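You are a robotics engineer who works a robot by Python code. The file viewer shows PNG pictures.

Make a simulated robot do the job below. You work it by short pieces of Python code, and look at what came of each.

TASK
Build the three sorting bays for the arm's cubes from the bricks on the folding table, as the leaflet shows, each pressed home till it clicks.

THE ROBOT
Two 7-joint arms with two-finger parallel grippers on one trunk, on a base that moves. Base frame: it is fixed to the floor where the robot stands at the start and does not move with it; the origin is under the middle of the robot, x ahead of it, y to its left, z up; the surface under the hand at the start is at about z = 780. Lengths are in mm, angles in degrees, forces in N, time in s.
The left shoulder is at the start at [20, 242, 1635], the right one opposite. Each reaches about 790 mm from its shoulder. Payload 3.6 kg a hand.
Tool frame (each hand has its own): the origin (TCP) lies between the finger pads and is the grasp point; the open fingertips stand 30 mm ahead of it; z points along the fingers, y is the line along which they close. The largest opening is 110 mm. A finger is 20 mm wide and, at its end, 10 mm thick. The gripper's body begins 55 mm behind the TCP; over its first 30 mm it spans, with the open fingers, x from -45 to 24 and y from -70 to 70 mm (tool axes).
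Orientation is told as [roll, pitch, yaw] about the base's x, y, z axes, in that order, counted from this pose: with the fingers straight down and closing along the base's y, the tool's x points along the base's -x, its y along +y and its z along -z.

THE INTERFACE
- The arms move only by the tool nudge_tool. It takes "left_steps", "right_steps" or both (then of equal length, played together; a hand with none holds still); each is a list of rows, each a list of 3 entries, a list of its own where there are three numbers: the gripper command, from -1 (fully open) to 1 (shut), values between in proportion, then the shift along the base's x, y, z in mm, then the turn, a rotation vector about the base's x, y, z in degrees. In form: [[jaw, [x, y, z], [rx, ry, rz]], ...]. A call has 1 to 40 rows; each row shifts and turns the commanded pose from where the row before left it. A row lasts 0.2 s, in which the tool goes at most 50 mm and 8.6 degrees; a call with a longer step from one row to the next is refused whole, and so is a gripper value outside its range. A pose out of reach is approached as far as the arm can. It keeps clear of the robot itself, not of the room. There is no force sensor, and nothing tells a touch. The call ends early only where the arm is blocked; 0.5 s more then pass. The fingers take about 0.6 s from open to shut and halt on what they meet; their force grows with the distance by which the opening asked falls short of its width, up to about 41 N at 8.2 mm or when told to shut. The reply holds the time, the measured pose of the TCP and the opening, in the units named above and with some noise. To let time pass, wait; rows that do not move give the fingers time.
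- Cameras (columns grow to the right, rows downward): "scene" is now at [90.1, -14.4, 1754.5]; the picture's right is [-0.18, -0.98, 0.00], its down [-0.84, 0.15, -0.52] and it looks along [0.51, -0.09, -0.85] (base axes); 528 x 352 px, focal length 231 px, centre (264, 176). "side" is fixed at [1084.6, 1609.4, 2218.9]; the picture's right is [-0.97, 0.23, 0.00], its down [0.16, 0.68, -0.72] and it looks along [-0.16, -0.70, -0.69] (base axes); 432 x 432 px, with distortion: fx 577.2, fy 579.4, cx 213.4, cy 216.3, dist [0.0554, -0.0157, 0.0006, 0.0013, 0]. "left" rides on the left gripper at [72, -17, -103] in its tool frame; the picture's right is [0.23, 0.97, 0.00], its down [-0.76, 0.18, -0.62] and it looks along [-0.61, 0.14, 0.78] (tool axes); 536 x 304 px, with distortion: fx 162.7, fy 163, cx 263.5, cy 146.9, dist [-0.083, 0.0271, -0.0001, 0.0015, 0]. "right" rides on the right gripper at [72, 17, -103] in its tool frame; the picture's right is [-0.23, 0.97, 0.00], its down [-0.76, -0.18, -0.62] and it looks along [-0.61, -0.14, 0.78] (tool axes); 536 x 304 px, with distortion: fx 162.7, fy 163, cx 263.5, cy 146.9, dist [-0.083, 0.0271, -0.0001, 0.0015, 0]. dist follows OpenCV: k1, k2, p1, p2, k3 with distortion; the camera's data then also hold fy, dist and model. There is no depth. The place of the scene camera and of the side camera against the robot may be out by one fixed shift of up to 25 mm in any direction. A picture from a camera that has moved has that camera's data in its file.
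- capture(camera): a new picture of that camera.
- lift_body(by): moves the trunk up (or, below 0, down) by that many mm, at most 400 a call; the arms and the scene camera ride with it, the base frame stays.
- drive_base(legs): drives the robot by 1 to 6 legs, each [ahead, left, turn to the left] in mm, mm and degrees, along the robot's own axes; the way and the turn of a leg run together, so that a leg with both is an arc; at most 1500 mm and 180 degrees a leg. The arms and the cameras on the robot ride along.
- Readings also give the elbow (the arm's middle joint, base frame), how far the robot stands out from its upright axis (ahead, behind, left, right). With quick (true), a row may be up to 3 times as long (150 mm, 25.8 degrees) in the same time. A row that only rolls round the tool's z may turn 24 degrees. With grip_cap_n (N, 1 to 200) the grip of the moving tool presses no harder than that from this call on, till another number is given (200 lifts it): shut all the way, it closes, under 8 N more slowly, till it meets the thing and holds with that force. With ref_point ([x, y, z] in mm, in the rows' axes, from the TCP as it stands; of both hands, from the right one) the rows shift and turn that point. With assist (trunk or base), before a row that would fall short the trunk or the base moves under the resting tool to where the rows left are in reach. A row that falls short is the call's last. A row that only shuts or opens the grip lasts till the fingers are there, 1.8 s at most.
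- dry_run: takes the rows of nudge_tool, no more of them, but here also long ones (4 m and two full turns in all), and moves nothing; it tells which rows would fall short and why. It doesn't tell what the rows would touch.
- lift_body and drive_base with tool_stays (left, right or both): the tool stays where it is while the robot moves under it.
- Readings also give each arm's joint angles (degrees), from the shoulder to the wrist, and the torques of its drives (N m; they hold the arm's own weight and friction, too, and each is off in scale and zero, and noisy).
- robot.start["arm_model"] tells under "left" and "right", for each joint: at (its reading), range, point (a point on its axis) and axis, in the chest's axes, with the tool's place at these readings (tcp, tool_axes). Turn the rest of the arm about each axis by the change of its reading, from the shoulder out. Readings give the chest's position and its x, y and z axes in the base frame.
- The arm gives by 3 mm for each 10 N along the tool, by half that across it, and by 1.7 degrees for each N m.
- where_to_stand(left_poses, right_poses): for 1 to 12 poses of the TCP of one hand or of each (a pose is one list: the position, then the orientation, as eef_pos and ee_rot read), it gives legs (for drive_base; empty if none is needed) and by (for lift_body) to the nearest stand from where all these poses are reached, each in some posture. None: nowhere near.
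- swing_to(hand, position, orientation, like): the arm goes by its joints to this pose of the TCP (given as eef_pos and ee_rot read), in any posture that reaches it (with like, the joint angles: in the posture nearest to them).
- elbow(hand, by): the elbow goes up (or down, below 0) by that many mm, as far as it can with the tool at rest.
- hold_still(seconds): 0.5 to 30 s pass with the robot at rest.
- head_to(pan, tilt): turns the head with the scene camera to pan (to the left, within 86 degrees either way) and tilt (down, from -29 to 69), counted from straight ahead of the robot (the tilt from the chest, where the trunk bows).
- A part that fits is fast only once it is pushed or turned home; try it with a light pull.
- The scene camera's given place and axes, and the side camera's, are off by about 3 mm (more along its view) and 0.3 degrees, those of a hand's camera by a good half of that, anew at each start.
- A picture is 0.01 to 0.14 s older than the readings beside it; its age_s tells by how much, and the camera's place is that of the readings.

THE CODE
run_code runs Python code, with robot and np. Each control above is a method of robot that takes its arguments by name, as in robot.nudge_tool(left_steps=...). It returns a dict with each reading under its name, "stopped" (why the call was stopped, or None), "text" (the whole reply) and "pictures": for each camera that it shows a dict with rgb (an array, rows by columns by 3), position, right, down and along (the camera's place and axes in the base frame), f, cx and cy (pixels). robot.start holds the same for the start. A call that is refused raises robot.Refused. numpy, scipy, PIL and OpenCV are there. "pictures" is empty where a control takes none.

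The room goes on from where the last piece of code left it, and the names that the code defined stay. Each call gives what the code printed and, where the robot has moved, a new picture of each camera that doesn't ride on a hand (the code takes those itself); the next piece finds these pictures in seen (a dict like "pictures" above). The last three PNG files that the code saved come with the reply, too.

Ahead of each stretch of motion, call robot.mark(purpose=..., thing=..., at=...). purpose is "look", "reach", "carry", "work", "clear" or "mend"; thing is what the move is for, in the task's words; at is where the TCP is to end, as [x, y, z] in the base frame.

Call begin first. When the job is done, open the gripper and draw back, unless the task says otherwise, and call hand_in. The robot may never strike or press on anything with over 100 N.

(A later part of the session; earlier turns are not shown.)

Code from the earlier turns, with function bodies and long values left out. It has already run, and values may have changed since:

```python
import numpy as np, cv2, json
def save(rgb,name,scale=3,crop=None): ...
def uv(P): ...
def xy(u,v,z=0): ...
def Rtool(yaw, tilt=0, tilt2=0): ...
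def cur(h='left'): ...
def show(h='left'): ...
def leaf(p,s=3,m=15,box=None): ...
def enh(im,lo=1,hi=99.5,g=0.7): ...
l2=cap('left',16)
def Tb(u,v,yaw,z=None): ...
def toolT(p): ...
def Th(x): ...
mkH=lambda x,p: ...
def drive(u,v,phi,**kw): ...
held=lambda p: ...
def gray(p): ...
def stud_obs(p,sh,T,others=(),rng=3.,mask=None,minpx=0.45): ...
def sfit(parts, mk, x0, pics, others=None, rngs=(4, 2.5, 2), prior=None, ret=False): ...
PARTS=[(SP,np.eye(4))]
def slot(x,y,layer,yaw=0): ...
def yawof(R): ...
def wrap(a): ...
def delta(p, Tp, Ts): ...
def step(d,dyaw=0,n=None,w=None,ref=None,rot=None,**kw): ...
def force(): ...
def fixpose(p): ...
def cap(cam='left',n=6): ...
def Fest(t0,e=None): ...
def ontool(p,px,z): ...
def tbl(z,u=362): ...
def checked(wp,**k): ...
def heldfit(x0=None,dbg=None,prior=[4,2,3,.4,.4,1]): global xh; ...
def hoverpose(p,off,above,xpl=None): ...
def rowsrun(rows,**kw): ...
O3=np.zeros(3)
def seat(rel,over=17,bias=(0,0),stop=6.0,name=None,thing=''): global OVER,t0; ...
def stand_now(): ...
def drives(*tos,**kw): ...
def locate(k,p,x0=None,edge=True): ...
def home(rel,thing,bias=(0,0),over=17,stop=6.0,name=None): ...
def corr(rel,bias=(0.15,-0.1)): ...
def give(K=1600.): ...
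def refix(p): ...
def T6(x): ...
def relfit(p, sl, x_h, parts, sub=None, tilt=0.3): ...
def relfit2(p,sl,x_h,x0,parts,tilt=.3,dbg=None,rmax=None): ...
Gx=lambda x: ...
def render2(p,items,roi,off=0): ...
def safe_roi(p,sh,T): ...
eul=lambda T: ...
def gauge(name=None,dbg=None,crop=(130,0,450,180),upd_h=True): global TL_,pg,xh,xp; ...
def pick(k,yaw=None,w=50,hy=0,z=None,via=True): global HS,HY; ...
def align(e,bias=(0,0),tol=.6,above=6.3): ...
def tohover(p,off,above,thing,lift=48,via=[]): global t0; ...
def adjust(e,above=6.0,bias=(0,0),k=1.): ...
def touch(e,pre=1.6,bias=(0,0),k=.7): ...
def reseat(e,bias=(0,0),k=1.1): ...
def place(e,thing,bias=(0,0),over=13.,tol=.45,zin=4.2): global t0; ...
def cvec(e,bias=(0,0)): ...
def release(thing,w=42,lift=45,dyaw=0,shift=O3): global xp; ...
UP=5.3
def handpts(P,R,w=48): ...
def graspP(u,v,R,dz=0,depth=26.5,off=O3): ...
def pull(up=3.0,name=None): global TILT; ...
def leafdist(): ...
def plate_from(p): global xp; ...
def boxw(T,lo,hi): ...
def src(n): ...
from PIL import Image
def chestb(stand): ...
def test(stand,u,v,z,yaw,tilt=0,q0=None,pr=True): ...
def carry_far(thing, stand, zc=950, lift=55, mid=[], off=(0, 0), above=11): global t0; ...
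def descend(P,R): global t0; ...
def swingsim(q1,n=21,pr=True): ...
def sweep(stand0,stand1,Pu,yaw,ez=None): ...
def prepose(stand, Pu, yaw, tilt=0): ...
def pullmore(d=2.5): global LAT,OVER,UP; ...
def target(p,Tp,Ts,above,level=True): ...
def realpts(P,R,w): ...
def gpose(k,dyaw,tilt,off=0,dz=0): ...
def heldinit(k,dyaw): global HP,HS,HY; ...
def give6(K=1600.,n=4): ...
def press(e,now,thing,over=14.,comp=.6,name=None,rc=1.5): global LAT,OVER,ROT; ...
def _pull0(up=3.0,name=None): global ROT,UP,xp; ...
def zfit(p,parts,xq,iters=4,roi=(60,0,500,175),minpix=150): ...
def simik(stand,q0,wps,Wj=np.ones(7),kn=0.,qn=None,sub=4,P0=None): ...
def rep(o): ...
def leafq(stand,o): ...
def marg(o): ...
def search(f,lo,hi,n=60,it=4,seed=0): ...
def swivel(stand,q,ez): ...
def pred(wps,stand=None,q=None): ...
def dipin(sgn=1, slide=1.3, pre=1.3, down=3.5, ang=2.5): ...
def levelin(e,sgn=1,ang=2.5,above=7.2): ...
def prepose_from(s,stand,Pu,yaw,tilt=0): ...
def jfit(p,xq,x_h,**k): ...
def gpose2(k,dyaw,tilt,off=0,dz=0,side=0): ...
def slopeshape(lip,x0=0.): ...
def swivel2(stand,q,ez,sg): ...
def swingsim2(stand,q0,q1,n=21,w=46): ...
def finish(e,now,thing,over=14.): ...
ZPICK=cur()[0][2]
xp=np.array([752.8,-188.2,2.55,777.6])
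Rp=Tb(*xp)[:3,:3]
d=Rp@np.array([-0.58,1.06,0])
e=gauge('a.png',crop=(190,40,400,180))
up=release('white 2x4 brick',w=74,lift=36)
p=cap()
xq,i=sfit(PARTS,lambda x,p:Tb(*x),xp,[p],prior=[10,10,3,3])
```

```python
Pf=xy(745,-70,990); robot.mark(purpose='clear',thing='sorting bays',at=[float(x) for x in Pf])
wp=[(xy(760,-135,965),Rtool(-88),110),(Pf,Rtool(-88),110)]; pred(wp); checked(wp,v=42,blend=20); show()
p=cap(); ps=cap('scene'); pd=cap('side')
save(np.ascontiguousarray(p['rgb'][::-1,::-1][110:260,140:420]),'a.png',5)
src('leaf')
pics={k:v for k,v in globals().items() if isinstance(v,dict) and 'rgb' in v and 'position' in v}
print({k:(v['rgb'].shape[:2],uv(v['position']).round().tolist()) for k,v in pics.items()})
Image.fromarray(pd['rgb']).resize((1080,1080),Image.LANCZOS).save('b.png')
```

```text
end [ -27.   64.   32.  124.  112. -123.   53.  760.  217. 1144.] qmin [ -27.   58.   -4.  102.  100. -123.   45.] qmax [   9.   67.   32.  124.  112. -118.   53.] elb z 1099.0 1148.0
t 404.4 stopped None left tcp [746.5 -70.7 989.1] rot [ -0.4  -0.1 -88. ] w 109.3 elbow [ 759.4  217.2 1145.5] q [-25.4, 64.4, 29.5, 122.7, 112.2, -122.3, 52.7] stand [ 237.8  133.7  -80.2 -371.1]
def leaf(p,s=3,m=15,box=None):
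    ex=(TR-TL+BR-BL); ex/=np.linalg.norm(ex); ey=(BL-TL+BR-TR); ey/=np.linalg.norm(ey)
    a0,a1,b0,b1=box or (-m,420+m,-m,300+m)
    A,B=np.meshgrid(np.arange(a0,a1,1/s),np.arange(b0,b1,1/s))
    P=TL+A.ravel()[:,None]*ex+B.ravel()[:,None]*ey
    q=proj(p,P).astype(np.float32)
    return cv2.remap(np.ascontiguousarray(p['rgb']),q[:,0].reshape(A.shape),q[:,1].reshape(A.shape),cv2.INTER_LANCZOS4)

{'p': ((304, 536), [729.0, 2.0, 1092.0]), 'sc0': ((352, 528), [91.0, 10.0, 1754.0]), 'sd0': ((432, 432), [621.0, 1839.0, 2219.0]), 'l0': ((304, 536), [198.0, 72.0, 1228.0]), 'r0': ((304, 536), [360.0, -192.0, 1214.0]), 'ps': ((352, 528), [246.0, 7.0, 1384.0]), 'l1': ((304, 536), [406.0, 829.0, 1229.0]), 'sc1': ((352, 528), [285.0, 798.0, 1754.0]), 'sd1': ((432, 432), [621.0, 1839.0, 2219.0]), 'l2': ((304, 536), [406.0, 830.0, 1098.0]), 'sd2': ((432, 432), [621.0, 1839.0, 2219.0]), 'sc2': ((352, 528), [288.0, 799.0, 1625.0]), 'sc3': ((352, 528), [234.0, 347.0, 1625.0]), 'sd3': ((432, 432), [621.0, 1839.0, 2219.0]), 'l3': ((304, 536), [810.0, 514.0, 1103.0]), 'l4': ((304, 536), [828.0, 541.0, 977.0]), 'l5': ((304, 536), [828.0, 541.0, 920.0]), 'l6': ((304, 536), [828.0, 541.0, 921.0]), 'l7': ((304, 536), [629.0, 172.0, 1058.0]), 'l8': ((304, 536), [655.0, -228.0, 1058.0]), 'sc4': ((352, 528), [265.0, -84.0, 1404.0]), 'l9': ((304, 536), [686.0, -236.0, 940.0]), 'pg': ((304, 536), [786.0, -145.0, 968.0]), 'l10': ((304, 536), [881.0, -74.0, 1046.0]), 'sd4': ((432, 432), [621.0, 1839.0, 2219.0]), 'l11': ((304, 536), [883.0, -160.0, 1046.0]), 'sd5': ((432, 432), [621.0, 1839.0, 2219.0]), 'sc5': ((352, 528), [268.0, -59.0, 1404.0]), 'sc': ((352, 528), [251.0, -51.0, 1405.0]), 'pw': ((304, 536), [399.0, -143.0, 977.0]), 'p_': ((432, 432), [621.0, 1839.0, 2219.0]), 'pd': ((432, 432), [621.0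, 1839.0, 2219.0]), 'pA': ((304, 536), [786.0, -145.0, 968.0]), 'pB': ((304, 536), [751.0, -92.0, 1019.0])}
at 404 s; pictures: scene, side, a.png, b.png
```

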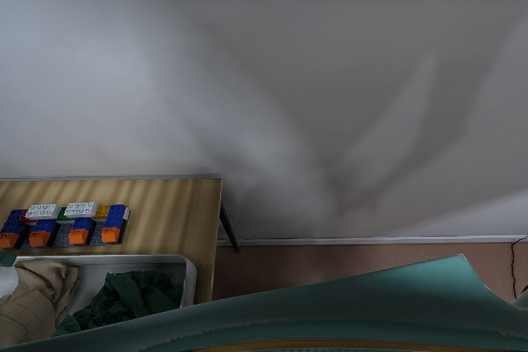

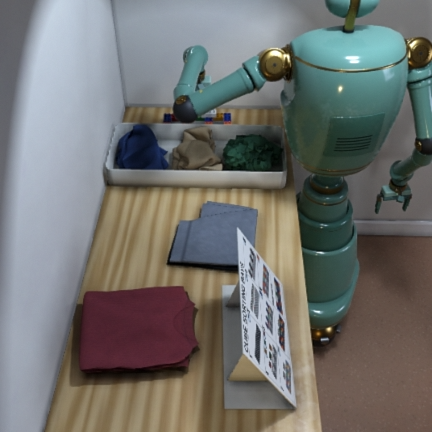

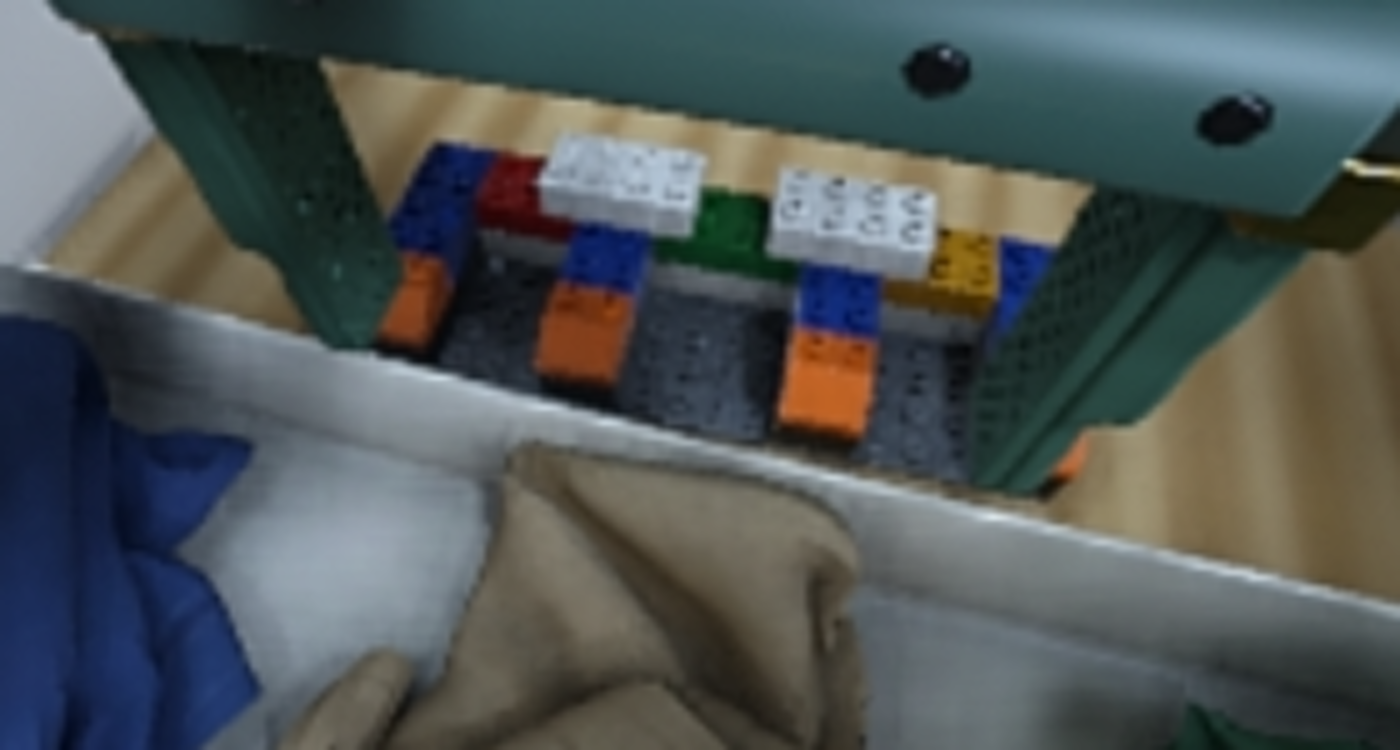

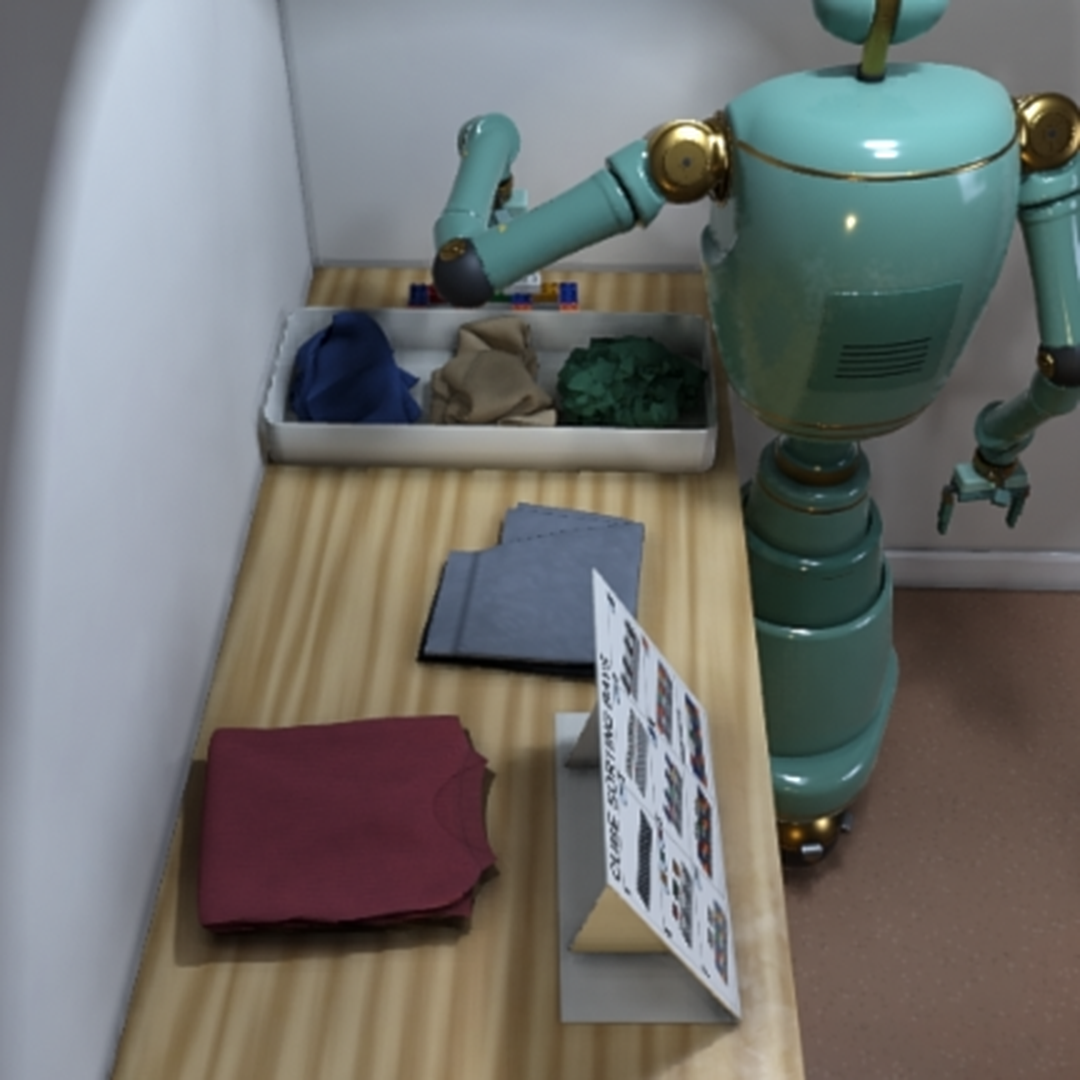

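```python
save(enh(leaf(l2,s=3),0.5,99.8,1.0),'a.png',1); save(enh(leaf(l2,s=4.5,box=(0,330,190,305)),0.5,99.8,.9),'b.png',1)
```

```text
at 404 s; pictures: a.png, b.png
```

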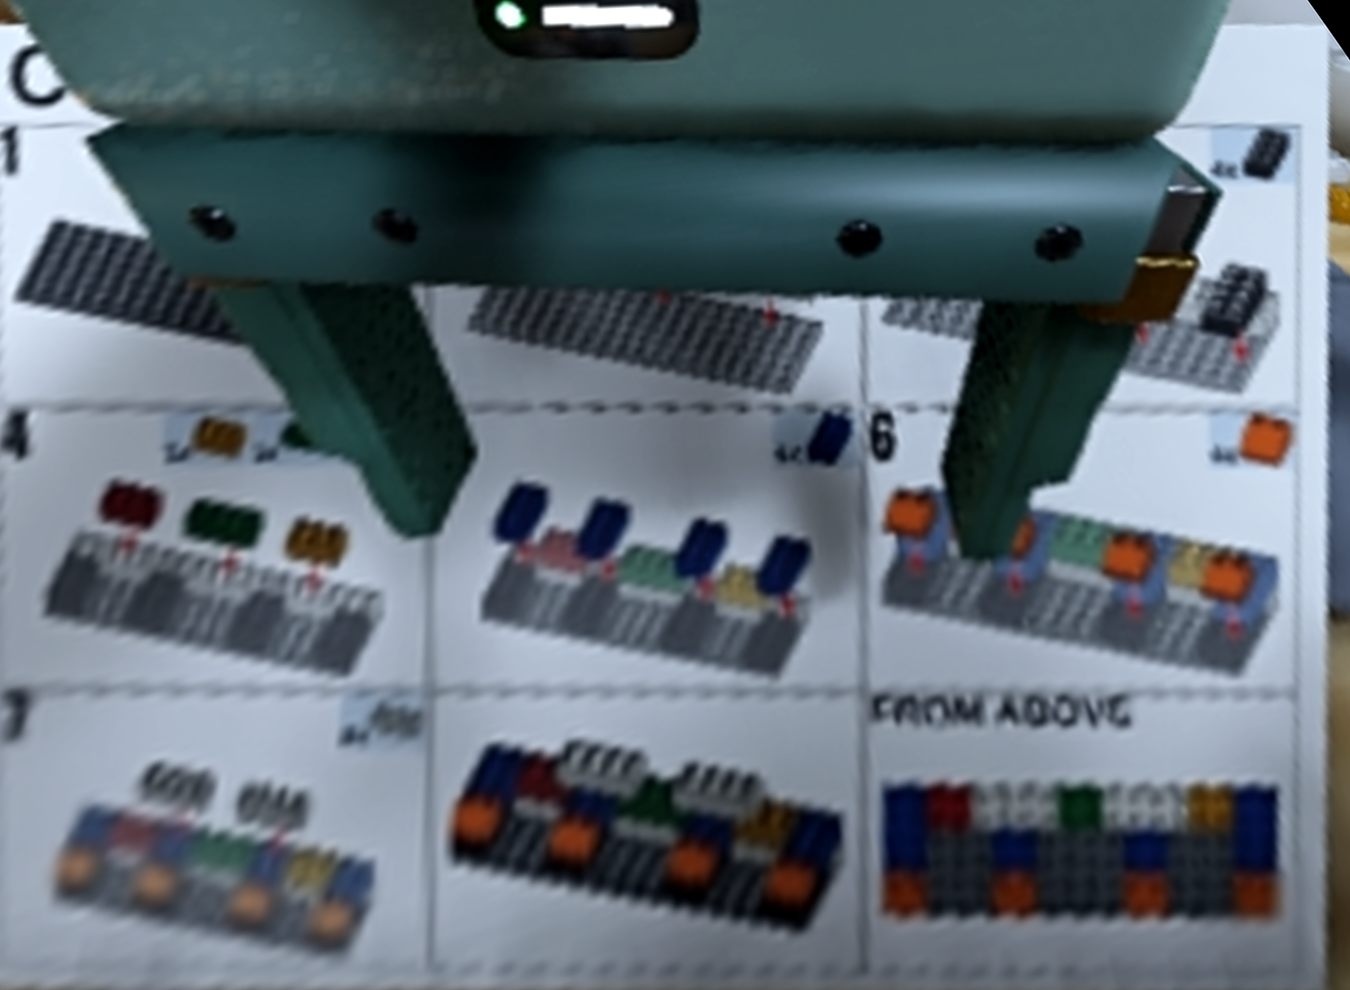

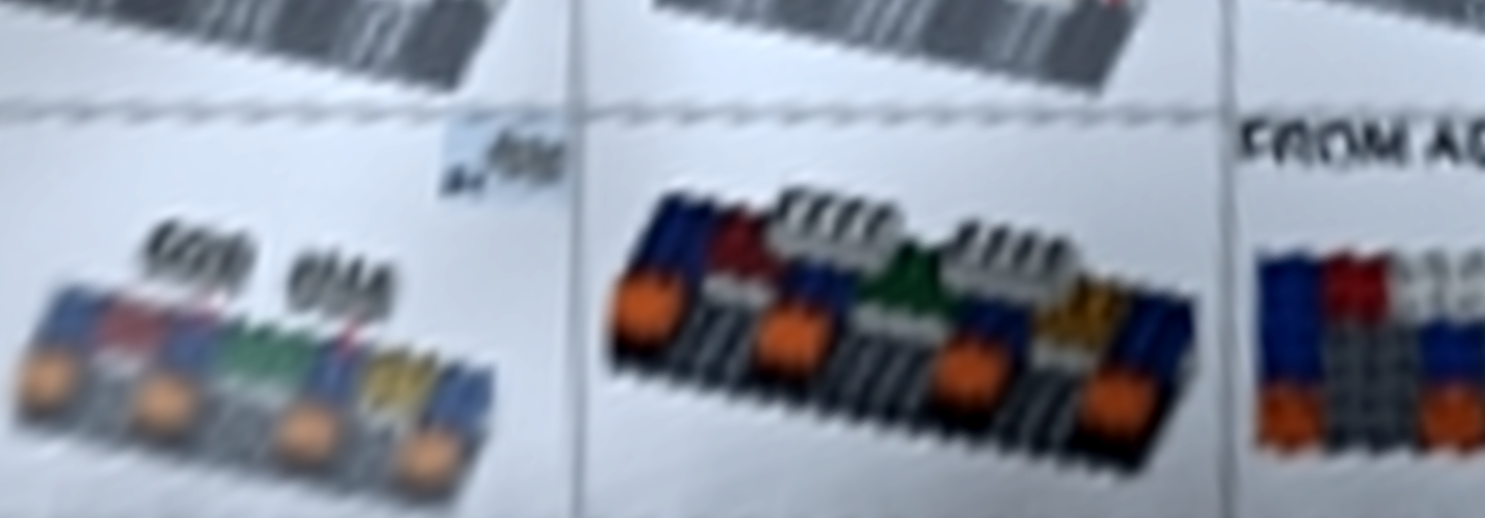

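Request:
hand_in()

```text
Handed in.
```

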